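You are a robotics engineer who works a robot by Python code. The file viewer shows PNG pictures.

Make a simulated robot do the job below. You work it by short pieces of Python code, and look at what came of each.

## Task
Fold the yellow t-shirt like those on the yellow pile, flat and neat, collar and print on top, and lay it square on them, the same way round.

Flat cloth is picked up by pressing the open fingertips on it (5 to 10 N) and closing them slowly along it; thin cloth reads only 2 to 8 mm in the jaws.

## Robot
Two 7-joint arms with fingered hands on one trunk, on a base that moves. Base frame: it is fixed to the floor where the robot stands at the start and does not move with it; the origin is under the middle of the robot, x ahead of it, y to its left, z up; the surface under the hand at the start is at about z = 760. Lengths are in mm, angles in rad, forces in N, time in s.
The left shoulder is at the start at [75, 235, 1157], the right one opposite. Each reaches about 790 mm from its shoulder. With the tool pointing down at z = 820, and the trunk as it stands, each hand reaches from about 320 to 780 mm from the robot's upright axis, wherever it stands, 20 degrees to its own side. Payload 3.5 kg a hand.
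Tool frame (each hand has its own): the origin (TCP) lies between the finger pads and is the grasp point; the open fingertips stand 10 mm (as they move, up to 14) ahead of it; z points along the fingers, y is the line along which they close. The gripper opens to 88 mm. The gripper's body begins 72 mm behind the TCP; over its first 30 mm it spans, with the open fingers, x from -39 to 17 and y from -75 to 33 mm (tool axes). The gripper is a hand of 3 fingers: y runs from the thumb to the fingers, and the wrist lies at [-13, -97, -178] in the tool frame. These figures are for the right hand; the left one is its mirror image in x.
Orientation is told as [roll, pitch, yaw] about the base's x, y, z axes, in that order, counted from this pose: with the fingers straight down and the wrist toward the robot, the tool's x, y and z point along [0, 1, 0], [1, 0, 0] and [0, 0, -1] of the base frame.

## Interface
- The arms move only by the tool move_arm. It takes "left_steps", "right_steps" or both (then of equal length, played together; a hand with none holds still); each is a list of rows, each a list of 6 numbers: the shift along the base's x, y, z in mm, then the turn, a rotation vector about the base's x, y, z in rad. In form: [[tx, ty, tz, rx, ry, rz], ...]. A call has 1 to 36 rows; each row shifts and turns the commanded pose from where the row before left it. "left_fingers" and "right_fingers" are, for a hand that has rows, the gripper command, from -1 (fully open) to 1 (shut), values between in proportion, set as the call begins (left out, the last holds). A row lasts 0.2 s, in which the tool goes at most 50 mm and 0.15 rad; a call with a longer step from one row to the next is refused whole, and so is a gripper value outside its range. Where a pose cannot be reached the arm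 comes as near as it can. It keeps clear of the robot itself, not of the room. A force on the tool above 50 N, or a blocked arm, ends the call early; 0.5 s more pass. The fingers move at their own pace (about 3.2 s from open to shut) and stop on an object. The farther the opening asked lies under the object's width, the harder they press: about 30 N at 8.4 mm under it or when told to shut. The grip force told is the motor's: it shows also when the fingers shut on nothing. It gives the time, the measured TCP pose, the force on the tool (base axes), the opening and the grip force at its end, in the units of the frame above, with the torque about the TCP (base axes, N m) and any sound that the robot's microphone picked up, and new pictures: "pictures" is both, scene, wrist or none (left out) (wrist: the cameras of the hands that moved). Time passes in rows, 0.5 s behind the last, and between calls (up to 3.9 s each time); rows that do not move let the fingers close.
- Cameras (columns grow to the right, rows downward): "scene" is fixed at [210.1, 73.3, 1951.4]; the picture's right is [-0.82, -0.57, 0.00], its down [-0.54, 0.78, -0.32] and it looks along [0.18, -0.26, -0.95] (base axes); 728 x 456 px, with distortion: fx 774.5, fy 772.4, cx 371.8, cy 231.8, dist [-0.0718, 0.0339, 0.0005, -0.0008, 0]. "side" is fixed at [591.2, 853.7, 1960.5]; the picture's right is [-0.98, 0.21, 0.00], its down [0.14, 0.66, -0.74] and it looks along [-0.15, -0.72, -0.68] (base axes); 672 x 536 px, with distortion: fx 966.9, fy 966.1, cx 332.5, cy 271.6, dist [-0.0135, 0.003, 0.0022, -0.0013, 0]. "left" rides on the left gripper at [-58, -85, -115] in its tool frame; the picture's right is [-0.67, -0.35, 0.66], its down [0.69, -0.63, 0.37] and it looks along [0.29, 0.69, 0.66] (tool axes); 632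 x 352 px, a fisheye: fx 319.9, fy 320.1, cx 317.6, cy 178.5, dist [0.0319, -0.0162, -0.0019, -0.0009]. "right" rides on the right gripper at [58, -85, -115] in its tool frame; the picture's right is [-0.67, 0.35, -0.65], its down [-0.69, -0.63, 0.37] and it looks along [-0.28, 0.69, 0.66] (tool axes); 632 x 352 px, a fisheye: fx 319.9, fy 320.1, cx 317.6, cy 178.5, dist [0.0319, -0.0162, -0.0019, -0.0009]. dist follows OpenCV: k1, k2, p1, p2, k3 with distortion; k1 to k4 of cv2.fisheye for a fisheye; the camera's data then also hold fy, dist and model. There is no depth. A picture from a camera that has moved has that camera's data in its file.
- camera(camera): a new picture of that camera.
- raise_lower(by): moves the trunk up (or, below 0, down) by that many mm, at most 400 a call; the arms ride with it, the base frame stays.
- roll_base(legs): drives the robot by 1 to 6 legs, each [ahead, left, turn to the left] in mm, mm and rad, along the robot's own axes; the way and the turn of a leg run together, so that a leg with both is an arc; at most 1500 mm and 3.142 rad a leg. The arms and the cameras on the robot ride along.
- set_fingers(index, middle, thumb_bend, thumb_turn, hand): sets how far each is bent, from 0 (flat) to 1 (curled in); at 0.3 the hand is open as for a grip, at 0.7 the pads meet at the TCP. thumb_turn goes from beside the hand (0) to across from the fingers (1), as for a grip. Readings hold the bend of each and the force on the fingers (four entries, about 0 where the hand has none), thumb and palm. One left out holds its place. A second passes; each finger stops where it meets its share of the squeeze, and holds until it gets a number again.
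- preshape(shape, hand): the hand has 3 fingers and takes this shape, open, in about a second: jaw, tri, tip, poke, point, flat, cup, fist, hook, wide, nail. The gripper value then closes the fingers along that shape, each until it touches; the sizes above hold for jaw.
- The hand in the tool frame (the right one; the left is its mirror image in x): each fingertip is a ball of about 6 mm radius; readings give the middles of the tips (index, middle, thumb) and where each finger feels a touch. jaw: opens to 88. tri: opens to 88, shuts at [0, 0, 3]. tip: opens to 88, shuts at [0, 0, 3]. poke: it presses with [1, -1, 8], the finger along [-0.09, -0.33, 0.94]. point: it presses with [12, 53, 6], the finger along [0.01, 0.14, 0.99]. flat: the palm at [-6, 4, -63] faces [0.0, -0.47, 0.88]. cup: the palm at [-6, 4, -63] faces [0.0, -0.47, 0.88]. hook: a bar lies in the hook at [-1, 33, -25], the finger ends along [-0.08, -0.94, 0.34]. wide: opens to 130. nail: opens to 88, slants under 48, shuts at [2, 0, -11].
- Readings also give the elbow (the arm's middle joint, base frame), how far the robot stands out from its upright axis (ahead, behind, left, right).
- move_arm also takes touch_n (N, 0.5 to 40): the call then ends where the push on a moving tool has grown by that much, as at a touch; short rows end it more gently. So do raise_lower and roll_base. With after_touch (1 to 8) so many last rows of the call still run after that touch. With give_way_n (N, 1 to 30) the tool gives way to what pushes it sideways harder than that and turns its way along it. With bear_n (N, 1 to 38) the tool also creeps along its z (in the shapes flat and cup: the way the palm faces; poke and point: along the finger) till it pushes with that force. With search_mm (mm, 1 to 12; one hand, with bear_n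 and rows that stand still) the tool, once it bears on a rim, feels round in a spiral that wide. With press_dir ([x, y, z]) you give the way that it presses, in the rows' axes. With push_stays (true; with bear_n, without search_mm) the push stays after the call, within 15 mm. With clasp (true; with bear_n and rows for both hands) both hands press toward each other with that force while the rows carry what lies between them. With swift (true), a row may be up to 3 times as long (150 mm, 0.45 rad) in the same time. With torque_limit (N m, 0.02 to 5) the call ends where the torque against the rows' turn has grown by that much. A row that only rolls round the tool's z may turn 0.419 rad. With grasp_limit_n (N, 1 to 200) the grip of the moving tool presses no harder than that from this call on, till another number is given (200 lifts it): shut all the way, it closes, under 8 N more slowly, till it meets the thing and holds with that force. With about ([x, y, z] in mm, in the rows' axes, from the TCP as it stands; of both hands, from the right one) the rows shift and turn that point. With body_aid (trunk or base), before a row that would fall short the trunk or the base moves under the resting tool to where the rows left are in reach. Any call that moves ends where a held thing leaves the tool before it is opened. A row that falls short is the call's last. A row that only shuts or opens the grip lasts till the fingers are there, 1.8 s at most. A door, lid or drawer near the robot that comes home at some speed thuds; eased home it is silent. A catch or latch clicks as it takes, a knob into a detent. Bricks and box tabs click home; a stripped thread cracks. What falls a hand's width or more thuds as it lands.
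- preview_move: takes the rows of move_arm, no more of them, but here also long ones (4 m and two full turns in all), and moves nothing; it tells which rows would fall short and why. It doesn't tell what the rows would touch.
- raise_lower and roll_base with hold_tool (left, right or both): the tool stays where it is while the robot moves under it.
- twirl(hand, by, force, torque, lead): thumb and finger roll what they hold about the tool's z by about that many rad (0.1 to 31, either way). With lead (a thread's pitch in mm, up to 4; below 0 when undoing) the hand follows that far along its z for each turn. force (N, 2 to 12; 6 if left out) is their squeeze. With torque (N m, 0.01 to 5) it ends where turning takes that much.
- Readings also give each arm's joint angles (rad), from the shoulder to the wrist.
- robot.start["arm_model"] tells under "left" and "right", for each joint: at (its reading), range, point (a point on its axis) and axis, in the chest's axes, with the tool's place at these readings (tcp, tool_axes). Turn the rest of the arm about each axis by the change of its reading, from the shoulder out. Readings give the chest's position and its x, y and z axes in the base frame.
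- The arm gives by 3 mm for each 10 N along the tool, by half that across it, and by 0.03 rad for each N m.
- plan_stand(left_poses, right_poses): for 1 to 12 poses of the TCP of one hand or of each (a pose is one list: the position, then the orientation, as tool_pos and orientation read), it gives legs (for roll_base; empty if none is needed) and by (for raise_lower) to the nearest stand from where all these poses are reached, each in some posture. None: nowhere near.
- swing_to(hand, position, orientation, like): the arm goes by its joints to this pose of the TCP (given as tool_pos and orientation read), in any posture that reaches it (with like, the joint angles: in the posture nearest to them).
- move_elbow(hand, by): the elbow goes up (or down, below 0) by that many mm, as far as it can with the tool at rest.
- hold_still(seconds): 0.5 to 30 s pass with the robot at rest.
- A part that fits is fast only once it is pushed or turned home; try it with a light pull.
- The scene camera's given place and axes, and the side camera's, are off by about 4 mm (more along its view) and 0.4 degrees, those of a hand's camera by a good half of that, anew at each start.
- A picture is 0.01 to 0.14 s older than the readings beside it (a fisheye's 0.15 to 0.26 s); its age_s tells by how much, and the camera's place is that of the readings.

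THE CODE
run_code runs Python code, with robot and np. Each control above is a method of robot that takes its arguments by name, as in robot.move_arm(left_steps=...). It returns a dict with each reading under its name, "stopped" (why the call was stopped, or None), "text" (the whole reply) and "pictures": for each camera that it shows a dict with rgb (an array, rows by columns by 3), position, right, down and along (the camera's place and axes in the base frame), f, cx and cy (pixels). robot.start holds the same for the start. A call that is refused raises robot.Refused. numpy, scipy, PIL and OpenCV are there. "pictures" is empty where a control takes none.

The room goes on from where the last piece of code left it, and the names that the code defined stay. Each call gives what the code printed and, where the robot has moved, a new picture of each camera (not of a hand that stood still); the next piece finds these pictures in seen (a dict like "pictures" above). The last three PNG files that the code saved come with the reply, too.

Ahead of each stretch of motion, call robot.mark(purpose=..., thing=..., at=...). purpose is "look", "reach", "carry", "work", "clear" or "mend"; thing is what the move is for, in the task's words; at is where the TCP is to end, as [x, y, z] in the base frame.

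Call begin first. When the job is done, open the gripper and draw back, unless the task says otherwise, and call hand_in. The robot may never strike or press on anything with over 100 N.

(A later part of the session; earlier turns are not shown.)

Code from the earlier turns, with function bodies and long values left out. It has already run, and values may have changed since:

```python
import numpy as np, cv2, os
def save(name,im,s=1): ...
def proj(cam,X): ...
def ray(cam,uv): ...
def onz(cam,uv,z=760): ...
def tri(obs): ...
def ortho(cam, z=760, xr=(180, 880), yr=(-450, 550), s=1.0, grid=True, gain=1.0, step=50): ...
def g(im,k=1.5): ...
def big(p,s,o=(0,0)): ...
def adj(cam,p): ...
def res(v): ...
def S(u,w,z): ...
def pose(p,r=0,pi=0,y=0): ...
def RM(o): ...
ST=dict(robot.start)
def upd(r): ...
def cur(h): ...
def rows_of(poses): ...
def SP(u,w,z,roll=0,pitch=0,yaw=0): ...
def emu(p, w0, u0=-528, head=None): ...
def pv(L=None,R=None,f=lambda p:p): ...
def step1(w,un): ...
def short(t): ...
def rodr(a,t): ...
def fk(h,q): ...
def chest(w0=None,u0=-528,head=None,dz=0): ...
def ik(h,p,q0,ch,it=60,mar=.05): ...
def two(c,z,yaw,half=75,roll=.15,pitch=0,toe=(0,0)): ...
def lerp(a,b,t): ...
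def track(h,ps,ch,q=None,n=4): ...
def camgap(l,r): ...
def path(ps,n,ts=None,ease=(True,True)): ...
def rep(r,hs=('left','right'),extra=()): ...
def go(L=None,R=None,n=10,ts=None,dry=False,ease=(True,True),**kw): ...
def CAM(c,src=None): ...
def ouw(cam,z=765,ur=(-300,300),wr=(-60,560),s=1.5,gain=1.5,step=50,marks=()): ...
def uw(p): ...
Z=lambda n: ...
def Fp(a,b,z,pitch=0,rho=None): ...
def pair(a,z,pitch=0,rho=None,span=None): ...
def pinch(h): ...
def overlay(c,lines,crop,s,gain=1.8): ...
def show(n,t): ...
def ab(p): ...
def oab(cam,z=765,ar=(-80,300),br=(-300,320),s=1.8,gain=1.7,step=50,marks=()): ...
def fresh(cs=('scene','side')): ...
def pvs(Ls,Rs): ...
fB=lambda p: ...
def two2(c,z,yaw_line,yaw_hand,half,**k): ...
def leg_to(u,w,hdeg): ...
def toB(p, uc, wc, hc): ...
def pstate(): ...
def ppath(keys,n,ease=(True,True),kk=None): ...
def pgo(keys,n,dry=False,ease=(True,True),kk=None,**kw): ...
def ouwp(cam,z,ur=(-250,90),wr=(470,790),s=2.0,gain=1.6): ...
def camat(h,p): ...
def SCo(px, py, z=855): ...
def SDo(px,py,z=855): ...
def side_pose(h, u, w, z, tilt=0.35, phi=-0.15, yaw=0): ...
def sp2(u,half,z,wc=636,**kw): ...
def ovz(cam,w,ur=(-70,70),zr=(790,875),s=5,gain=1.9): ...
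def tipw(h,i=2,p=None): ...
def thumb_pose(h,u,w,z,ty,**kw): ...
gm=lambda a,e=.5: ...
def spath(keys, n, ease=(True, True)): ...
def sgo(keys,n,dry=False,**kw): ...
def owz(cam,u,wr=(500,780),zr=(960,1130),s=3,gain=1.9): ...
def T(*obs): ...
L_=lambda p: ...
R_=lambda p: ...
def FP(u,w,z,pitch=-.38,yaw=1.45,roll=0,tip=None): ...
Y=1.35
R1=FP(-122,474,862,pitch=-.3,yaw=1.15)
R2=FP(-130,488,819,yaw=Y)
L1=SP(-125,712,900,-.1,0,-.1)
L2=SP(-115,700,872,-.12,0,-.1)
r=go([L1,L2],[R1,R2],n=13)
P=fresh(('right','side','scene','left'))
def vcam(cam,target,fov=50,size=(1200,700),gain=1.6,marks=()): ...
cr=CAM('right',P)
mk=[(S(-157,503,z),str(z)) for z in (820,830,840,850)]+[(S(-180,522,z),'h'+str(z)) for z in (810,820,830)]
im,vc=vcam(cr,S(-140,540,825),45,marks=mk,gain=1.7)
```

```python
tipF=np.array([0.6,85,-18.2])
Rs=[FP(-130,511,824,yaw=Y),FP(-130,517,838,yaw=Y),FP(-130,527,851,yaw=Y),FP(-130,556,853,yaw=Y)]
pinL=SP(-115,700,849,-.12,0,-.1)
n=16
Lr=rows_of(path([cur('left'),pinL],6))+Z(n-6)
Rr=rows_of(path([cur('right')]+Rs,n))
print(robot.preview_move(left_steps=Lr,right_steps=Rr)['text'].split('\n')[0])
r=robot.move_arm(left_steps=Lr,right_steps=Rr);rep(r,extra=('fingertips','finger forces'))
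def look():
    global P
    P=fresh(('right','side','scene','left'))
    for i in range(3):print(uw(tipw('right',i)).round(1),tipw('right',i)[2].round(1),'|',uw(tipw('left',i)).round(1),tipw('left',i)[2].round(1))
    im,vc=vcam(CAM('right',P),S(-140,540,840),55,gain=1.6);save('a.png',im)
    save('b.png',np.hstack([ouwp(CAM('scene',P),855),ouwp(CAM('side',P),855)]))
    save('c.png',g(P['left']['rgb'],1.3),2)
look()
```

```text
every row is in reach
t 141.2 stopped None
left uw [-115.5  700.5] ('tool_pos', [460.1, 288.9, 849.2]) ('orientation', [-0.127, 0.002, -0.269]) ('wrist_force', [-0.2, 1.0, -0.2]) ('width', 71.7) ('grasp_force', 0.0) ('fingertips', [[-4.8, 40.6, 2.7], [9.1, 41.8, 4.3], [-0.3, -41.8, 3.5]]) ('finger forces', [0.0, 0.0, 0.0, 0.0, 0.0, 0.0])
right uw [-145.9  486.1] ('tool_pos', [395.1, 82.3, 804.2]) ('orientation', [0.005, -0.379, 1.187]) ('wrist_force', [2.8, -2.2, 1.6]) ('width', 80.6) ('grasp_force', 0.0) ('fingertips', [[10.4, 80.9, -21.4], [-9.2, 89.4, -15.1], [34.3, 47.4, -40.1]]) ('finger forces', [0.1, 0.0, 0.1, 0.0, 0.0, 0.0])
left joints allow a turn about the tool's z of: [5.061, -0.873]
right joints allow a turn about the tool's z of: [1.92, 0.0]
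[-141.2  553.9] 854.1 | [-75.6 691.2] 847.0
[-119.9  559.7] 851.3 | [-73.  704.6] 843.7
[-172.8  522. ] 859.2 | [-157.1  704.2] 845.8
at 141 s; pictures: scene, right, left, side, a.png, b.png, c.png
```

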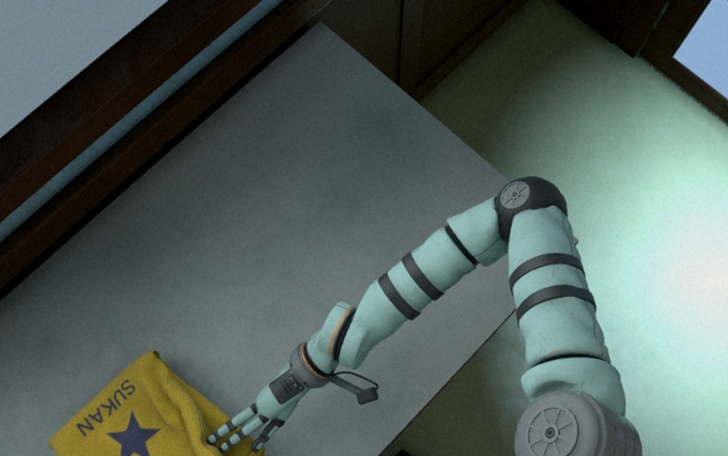

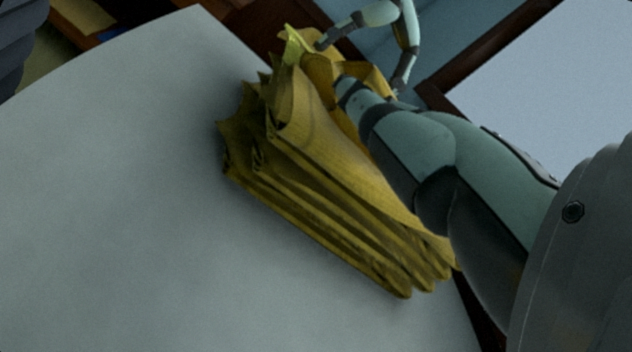

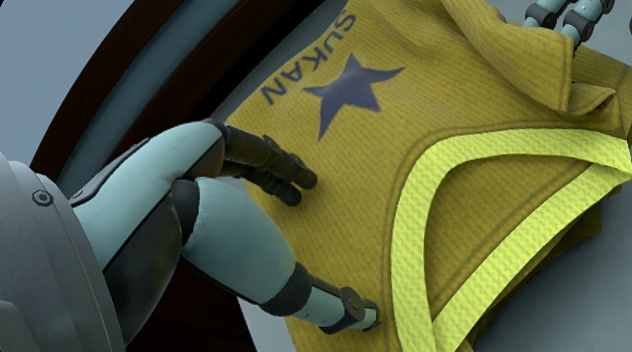

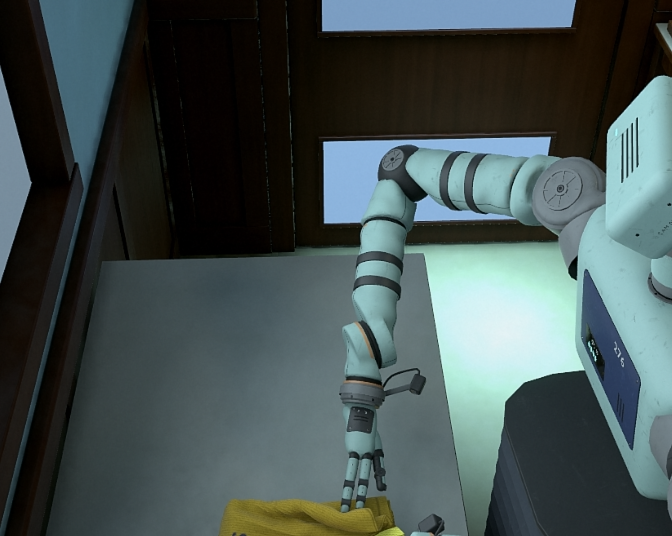

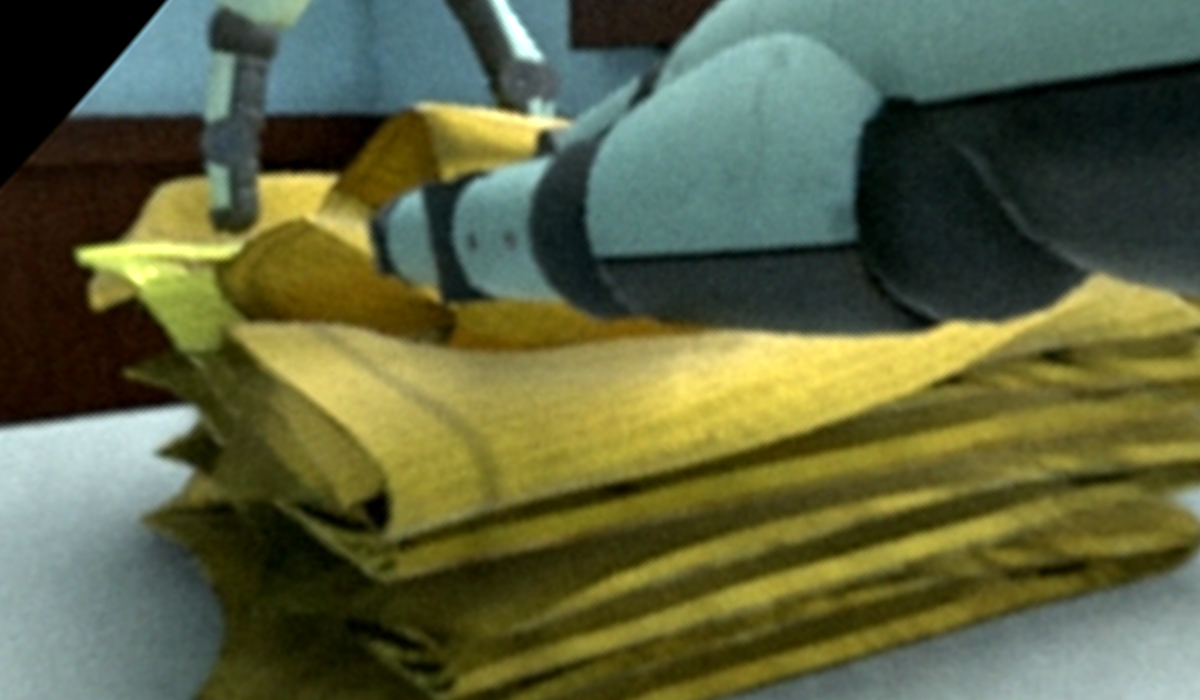

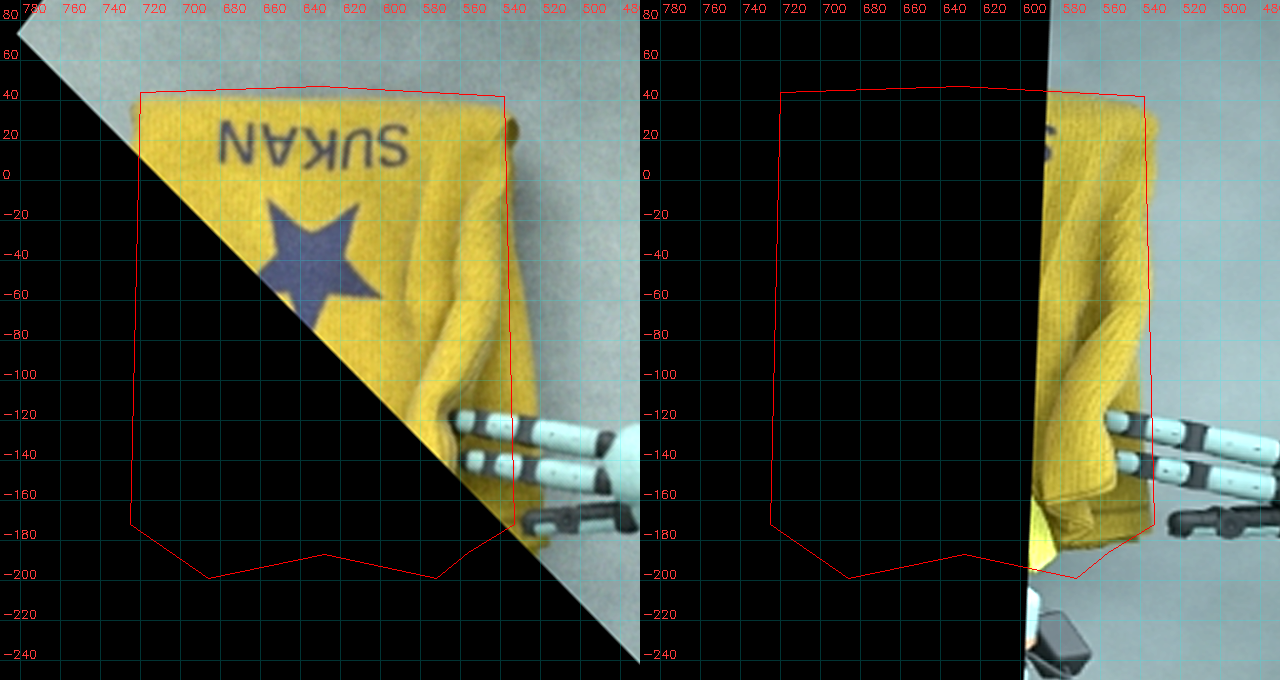

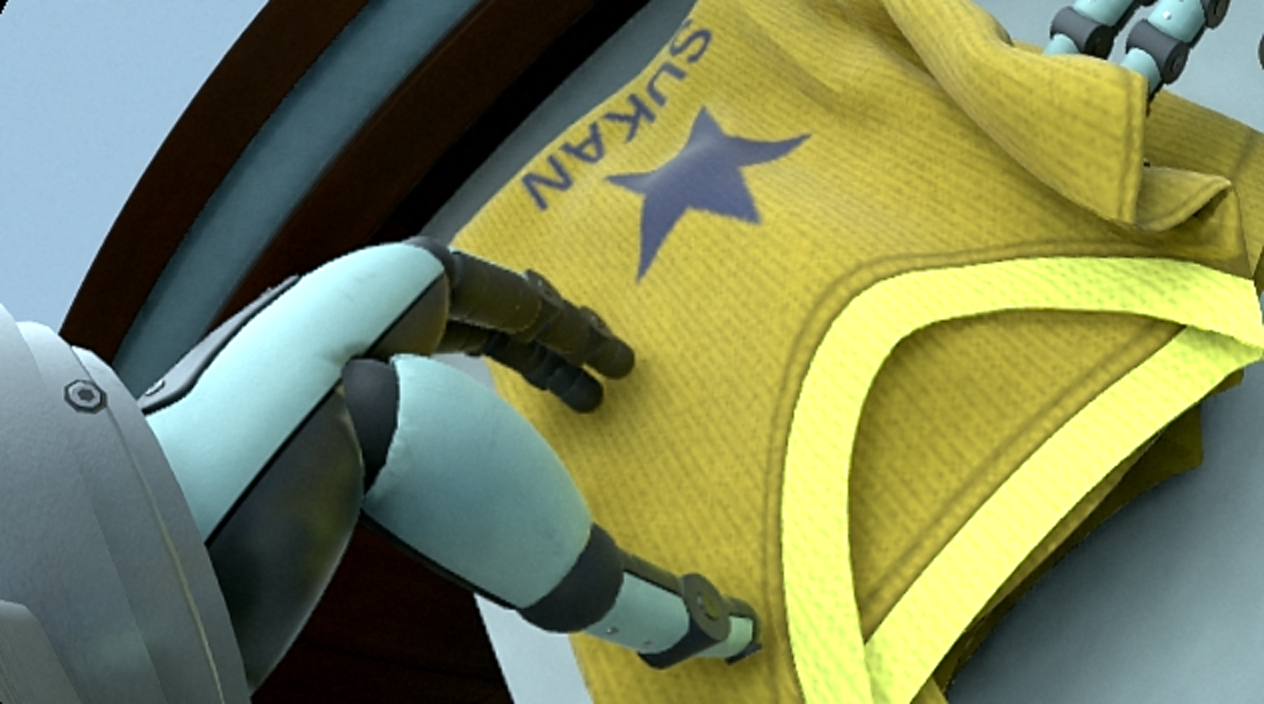

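```python
cl,cr,cs,cd=[CAM(c,P) for c in('left','right','scene','side')]
im,vc=vcam(cr,S(-140,540,840),55,gain=1.6)
V_=lambda p:(vc,np.array(p,float))
L_=lambda p:(cl,big(p,2))
print('peak1',T(L_((1229,182)),V_((305,220))))
print('peak2',T(L_((1145,75)),V_((420,108))))
print('valley',T(L_((1135,222)),V_((322,208))))
print('foot',T(L_((1146,165)),V_((452,338))))
print('collar base',T(L_((1250,250)),V_((220,280))))
im2,v2=vcam(cl,S(-115,575,855),60,gain=1.4);save('a.png',im2)
save('b.png',np.hstack([ouwp(cs,865,ur=(-210,50),wr=(500,650),s=4),ouwp(cd,865,ur=(-210,50),wr=(500,650),s=4)]))
```

```text
peak1 (array([-175.9,  572.7]), np.float64(861.2), [2.5, 2.5])
peak2 (array([-155.1,  574.2]), np.float64(879.7), [2.0, 2.0])
valley (array([-165.6,  594.9]), np.float64(861.6), [3.7, 3.7])
foot (array([-151.7,  565.1]), np.float64(841.1), [4.3, 4.3])
collar base (array([-187.3,  577.7]), np.float64(851.5), [4.5, 4.5])
at 141 s; pictures: a.png, b.png
```

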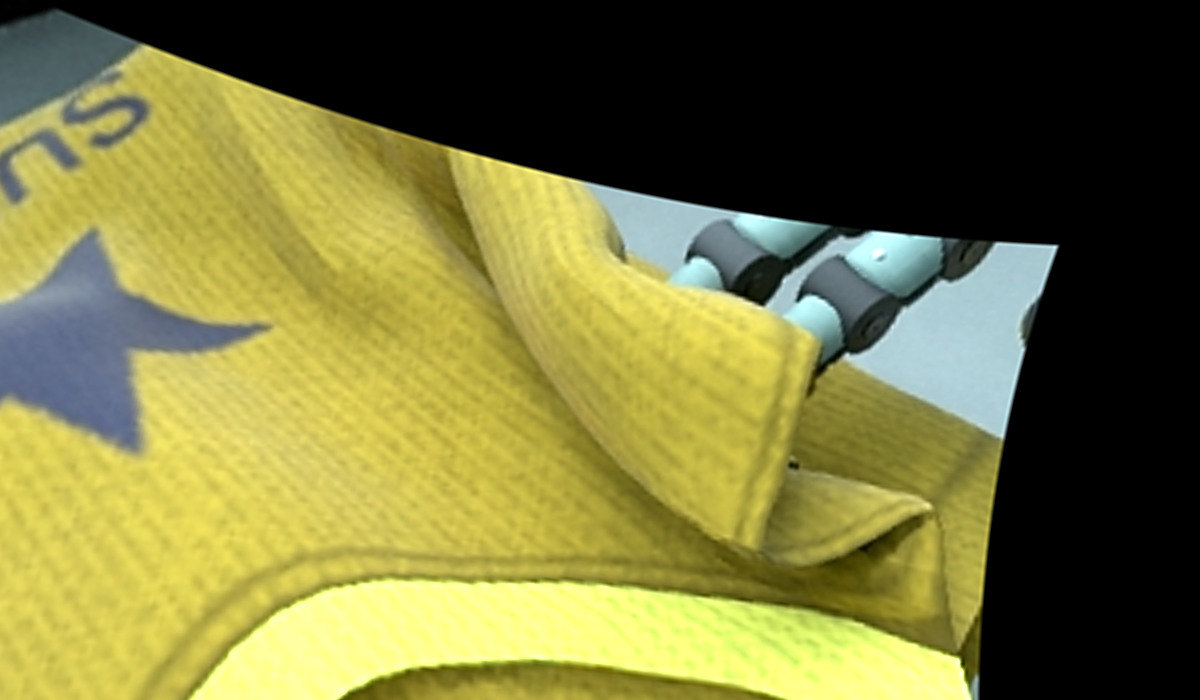

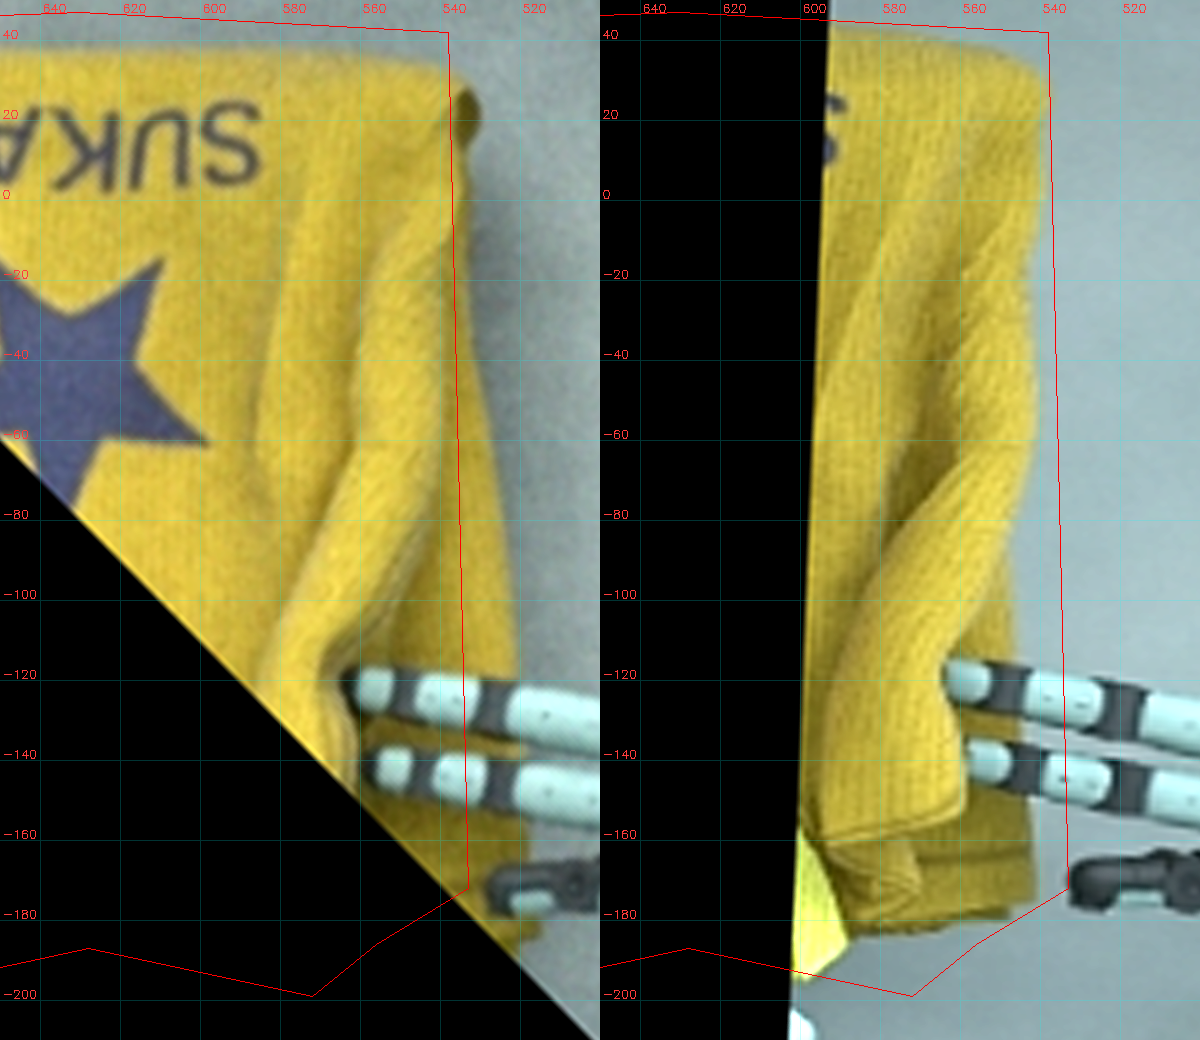

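```python
rl=-.25
Ls=[SP(-117,685,878,-.15,0,-.1),SP(-120,635,884,rl,0,-.05),SP(-121,612,871,rl,0,0),SP(-121,575,871,rl,0,0),SP(-121,540,872,rl,0,0)]
Rs=[FP(-130,556,853,yaw=Y),FP(-130,556,852,yaw=Y),FP(-130,555,849,yaw=Y),FP(-130,558,848,yaw=Y),FP(-130,572,848,yaw=Y)]
ts=[0,3,6.5,9,12.5,16]
go(Ls,Rs,n=20,ts=ts,dry=True)
```

```text
{'left_steps': (np.float64(16.1), np.float64(0.031)), 'right_steps': (np.float64(3.7), np.float64(0.002))}
every row is in reach
left fingertips at the last pose, as now bent (base frame): [[469.0, 119.0, 870.0], [471.0, 132.0, 866.0], [388.0, 137.0, 869.0]]
right fingertips at the last pose, as now bent (base frame): [[415.0, 163.0, 849.0], [436.0, 164.0, 848.0], [378.0, 137.0, 855.0]]
at 141 s; pictures: scene, side
```

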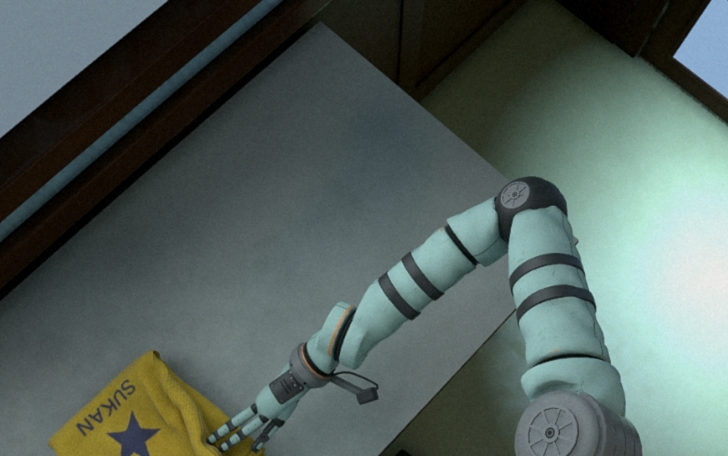

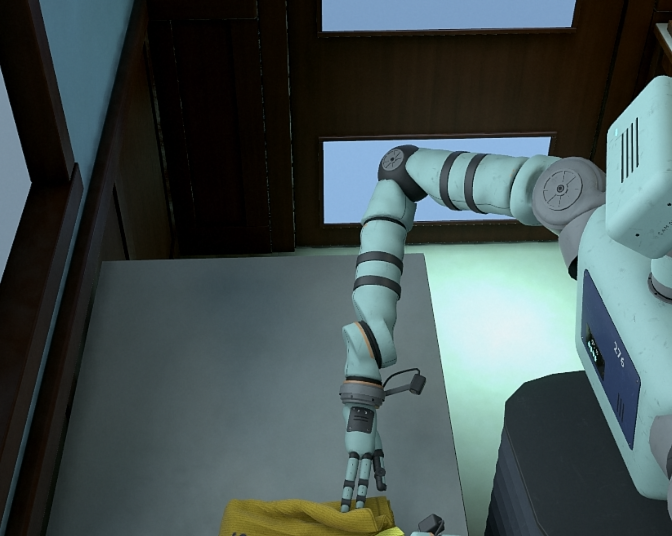

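```python
r=go(Ls,Rs,n=20,ts=ts,left_fingers=0.0)
look()
```

```text
t 145.7 stopped None
left uw [-120.6  539.7] ('tool_pos', [428.8, 131.1, 872.5]) ('orientation', [-0.244, 0.002, -0.168]) ('wrist_force', [2.2, 3.2, 1.6]) ('width', 44.4) ('grasp_force', 0.0) ('fingertips', [[-5.1, 27.0, 2.4], [9.1, 28.5, 2.9], [2.7, -29.6, 3.4]])
right uw [-145.1  499.8] ('tool_pos', [398.1, 95.7, 798.8]) ('orientation', [-0.005, -0.386, 1.18]) ('wrist_force', [0.9, -6.1, 0.1]) ('width', 80.6) ('grasp_force', 0.1) ('fingertips', [[8.5, 79.7, -20.4], [-9.2, 89.4, -15.1], [34.3, 47.4, -40.1]])
left joints allow a turn about the tool's z of: [5.411, -0.524]
right joints allow a turn about the tool's z of: [1.745, -0.175]
[-138.6  566.2] 847.7 | [-93.6 534.1] 871.3
[-118.9  572.9] 846.5 | [-92.1 547.8] 867.4
[-172.2  535.7] 853.6 | [-150.2  541.7] 868.6
at 146 s; pictures: scene, right, left, side, a.png, b.png, c.png
```

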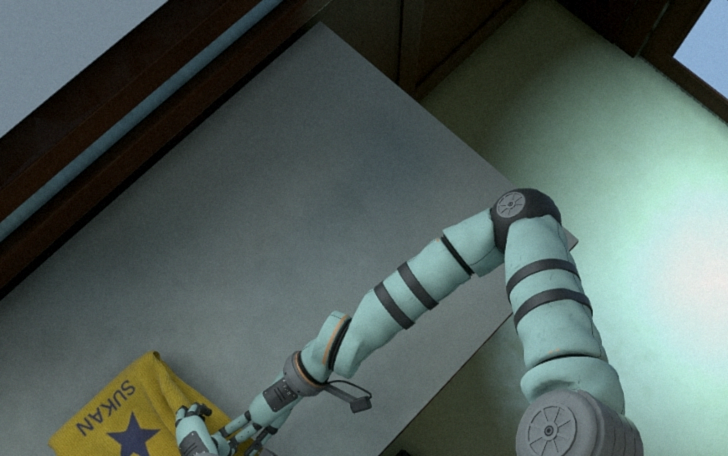

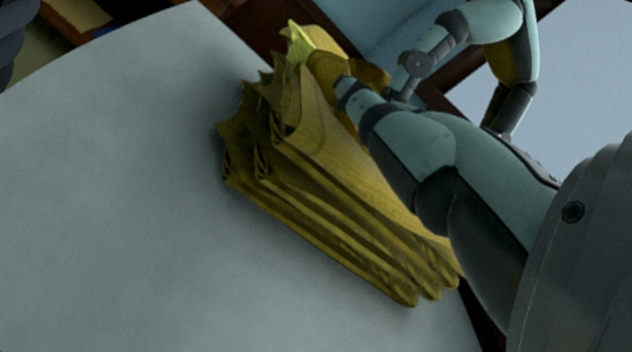

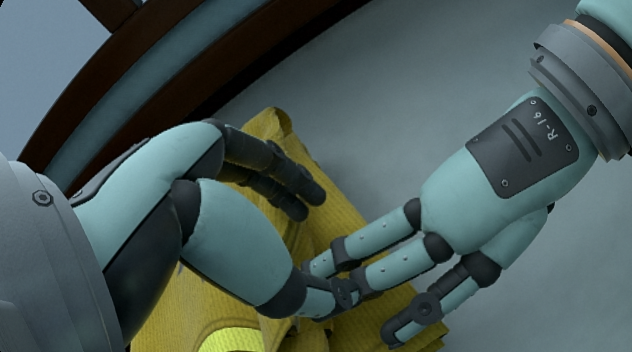

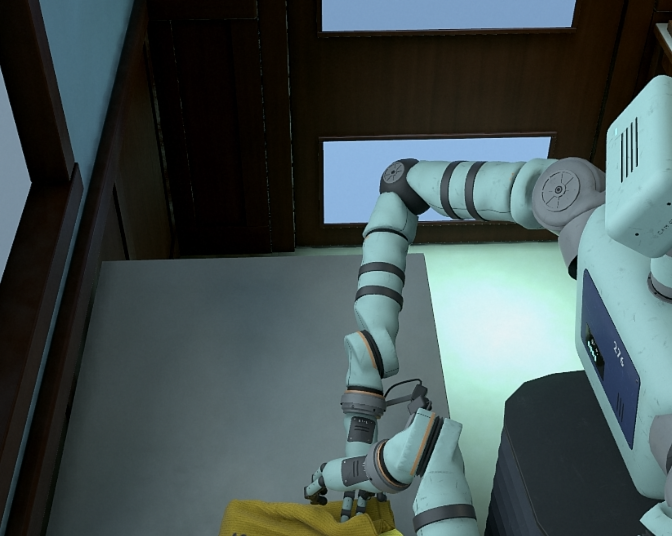

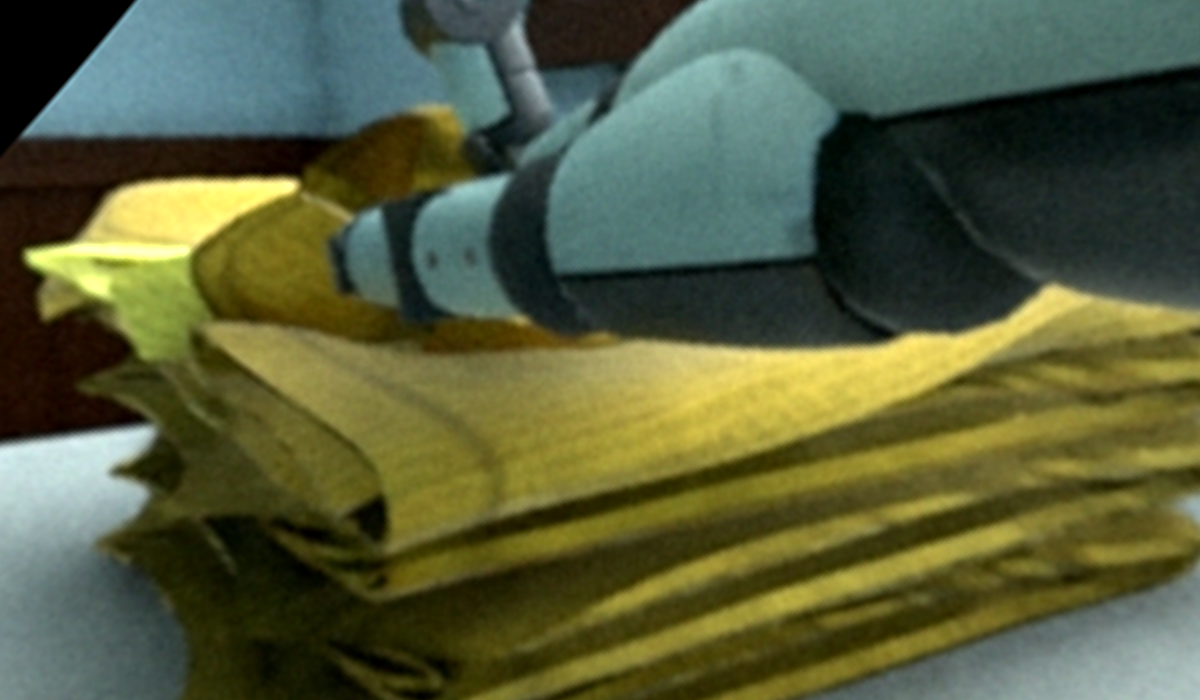

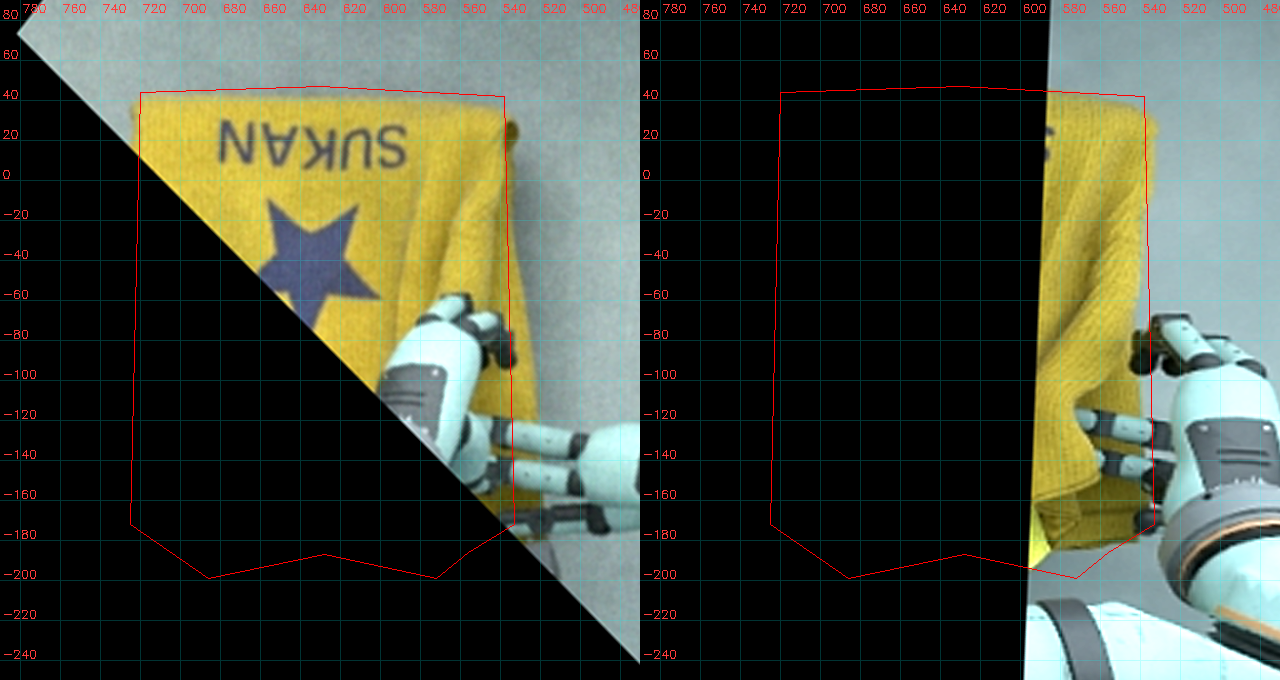

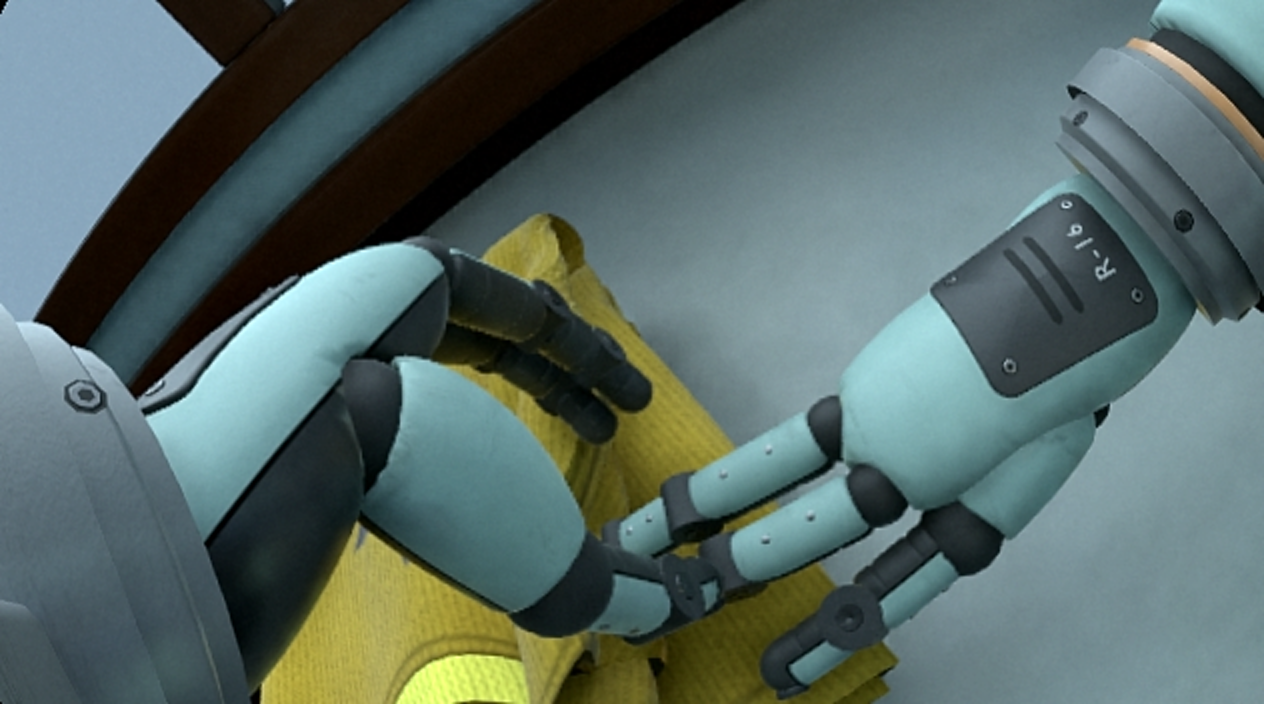

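```python
cR=cur('right')
def seqL(yaw,roll,pitch):
    return [SP(-122,546,895,-.24,0,0),SP(-150,570,915,roll/2-.1,pitch/2,yaw/2),SP(-174,578,905,roll,pitch,yaw),SP(-174,578,857,roll,pitch,yaw),SP(-165,570,915,roll,pitch,yaw),SP(-174,545,875,roll,pitch,yaw)]
for yaw,roll,pitch in ((-1.57,0,0),(-1.57,0,-.2),(-1.57,.2,-.2),(-1.57,-.2,-.2),(-1.3,0,0),(-1.3,0,-.2)):
    print(yaw,roll,pitch,pvs(seqL(yaw,roll,pitch),[cR]*6))
print(ST['left_joint angles'],ST['right_bend'])
```

```text
-1.57 0 0 every row is in reach
-1.57 0 -0.2 every row is in reach
-1.57 0.2 -0.2 every row is in reach
-1.57 -0.2 -0.2 every row is in reach
-1.3 0 0 every row is in reach
-1.3 0 -0.2 every row is in reach
[0.96, 0.559, -1.016, 2.138, 1.019, -1.864, 2.042] [0.01, 0.0, 0.7, 0.0]
at 146 s; pictures: scene, side
```

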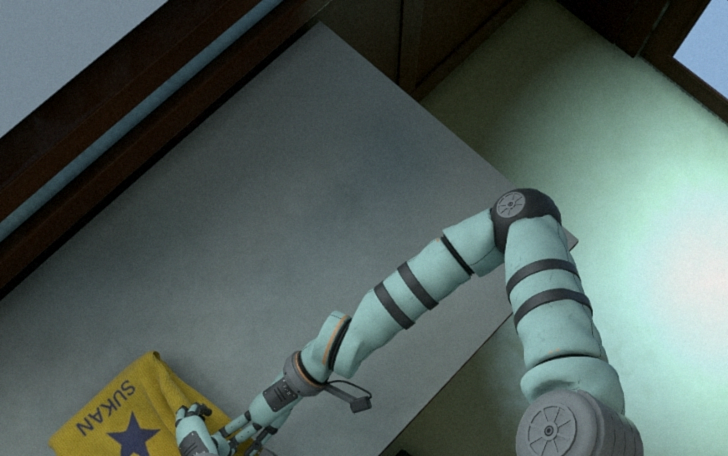

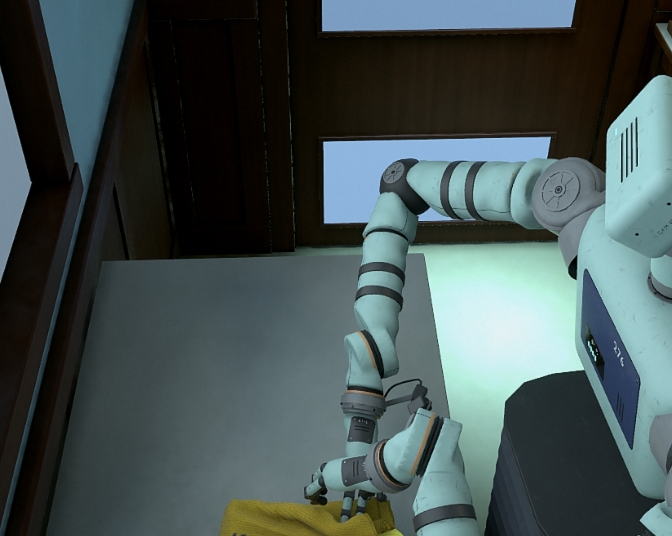

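```python
YL=-1.5
robot.mark(purpose="mend",thing="top layer of the yellow t-shirt beside the collar",at=[float(x) for x in S(-174,578,857)])
r=go([SP(-124,547,897,-.22,0,-.03),SP(-152,570,915,-.1,0,YL/2),SP(-174,580,900,0,0,YL)],None,n=15,left_fingers=0.27)
r=robot.set_fingers(hand="right",thumb_bend=0.4);rep(r,hs=('right',),extra=('fingertips','bend'))
look()
```

```text
t 149.1 stopped None
left uw [-174.2  580. ] ('tool_pos', [382.5, 179.6, 899.7]) ('orientation', [-0.005, -0.009, -1.66]) ('wrist_force', [0.2, -1.7, -1.5]) ('width', 33.2) ('grasp_force', 0.1) ('fingertips', [[-4.7, 21.4, 2.7], [9.7, 21.5, 2.6], [0.8, -23.9, 1.8]])
right uw [-145.2  500.9] ('tool_pos', [398.2, 96.8, 799.6]) ('orientation', [-0.005, -0.382, 1.182]) ('wrist_force', [2.7, -0.6, 1.9]) ('width', 80.6) ('grasp_force', 0.0) ('fingertips', [[9.7, 82.0, -20.6], [-9.2, 89.4, -15.1], [34.3, 47.4, -40.1]])
left joints allow a turn about the tool's z of: [4.363, -1.745]
t 150.4 stopped None
right uw [-145.2  500.9] ('tool_pos', [398.2, 96.8, 799.7]) ('orientation', [-0.005, -0.382, 1.182]) ('wrist_force', [2.7, -0.7, 2.0]) ('width', 61.5) ('grasp_force', 0.1) ('fingertips', [[9.7, 82.0, -20.6], [-9.2, 89.4, -15.1], [62.4, 30.0, -45.4]]) ('bend', [0.0, 0.0, 0.79, 0.13])

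[-139.5  569.8] 849.3 | [-177.2  558.3] 897.3
[-119.   574.2] 847.1 | [-162.9  559.3] 897.3
[-203.8  525.6] 852.7 | [-175.2  603.9] 897.8
at 150 s; pictures: scene, right, left, side, a.png, b.png, c.png
```

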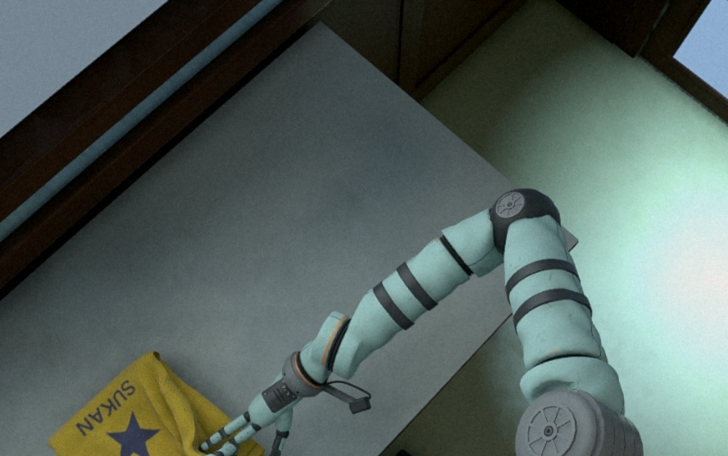

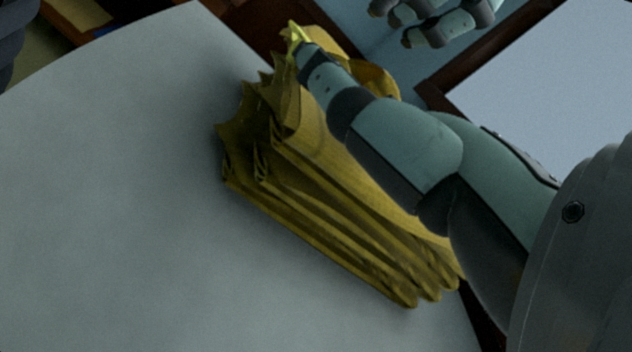

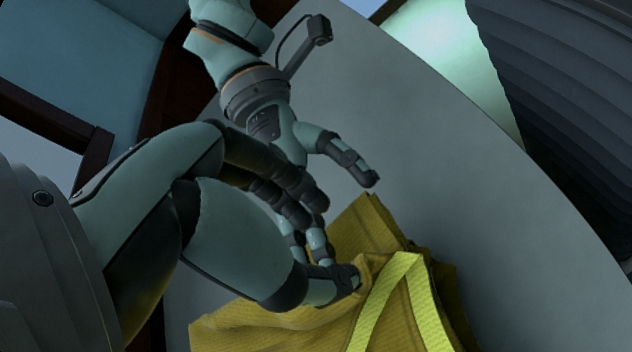

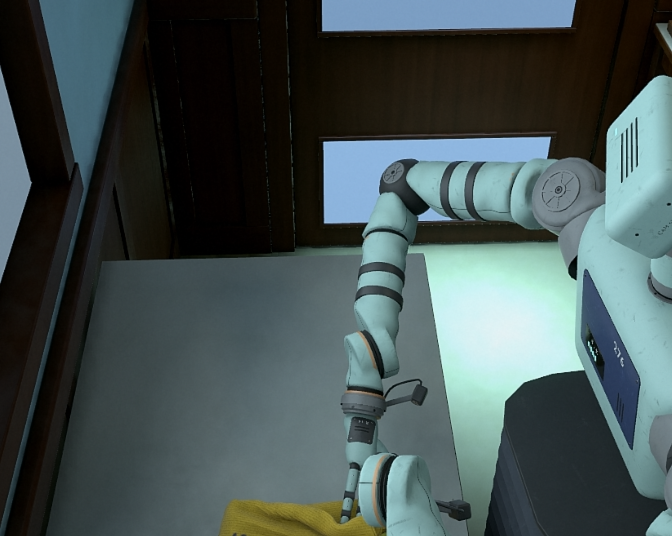

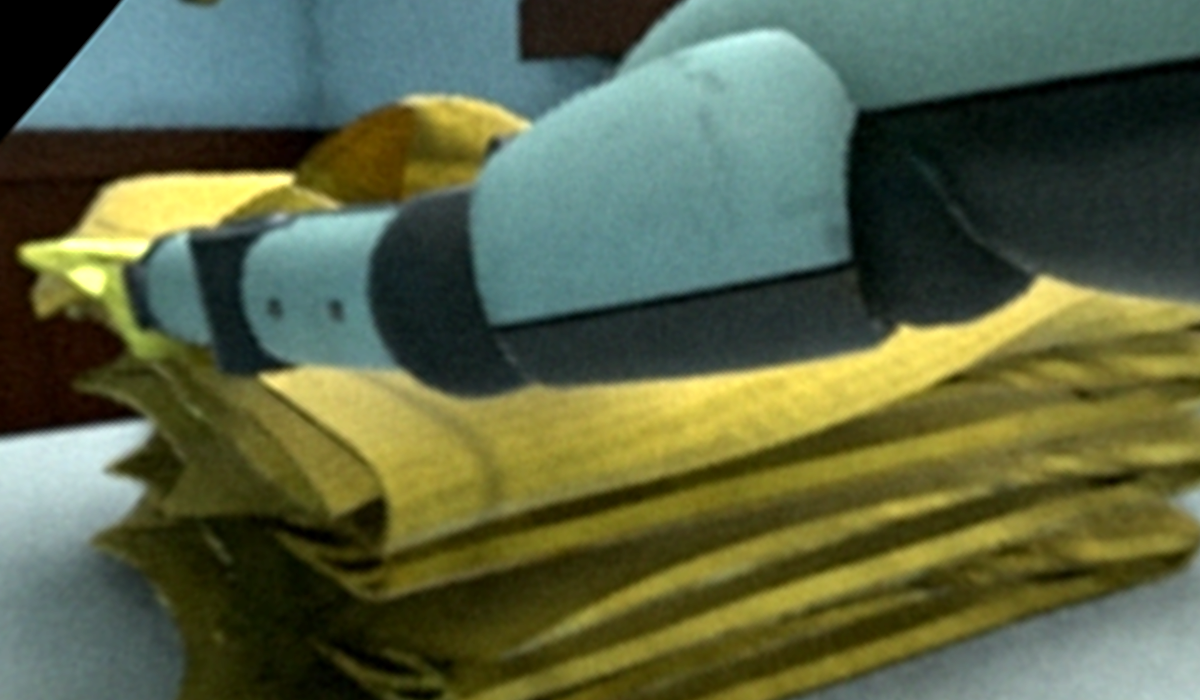

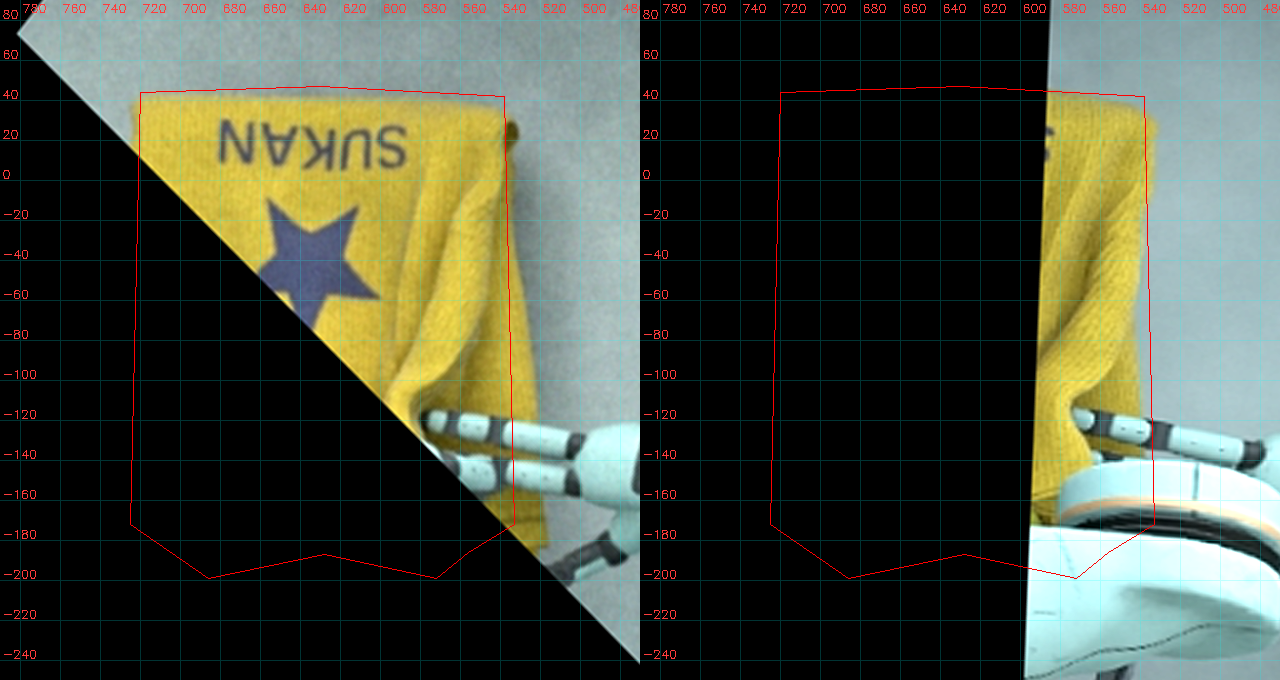

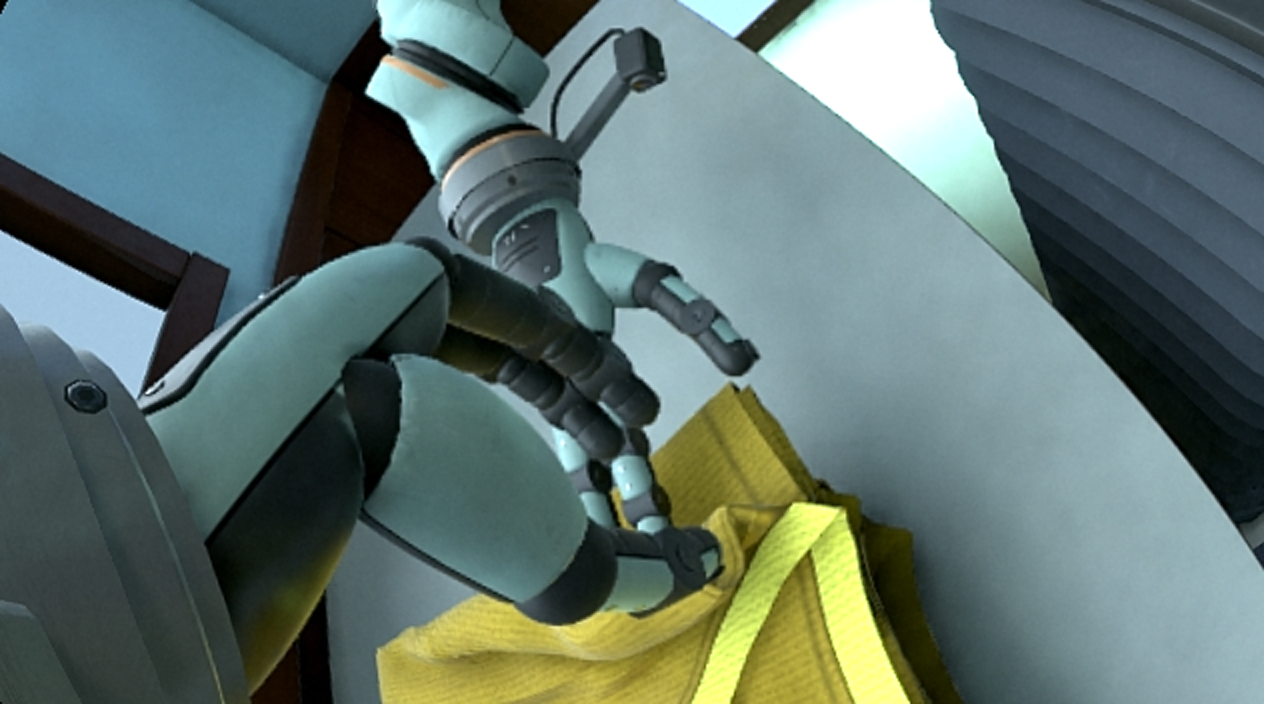

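```python
cl,cr=CAM('left',P),CAM('right',P)
mk=[(S(-177,558,853),'i'),(S(-163,559,853),'m'),(S(-175,604,853),'t'),(S(-176,575,861),'p1'),(S(-165,597,862),'v')]
im2,v2=vcam(cl,S(-170,580,855),35,gain=1.5,marks=mk);save('a.png',im2)
im,vc=vcam(cr,S(-140,540,840),55,gain=1.6)
print('peak1',T((cl,big((722,508),2)),(vc,np.array((290,185.)))))
print('collar base',[uw(onz(cl,big((790,508),2),z)[0]).round(0) for z in (845,850)])
```

```text
peak1 (array([-171.3,  579. ]), np.float64(865.3), [2.9, 2.9])
collar base [array([-179.,  580.]), array([-181.,  583.])]
at 150 s; pictures: a.png
```

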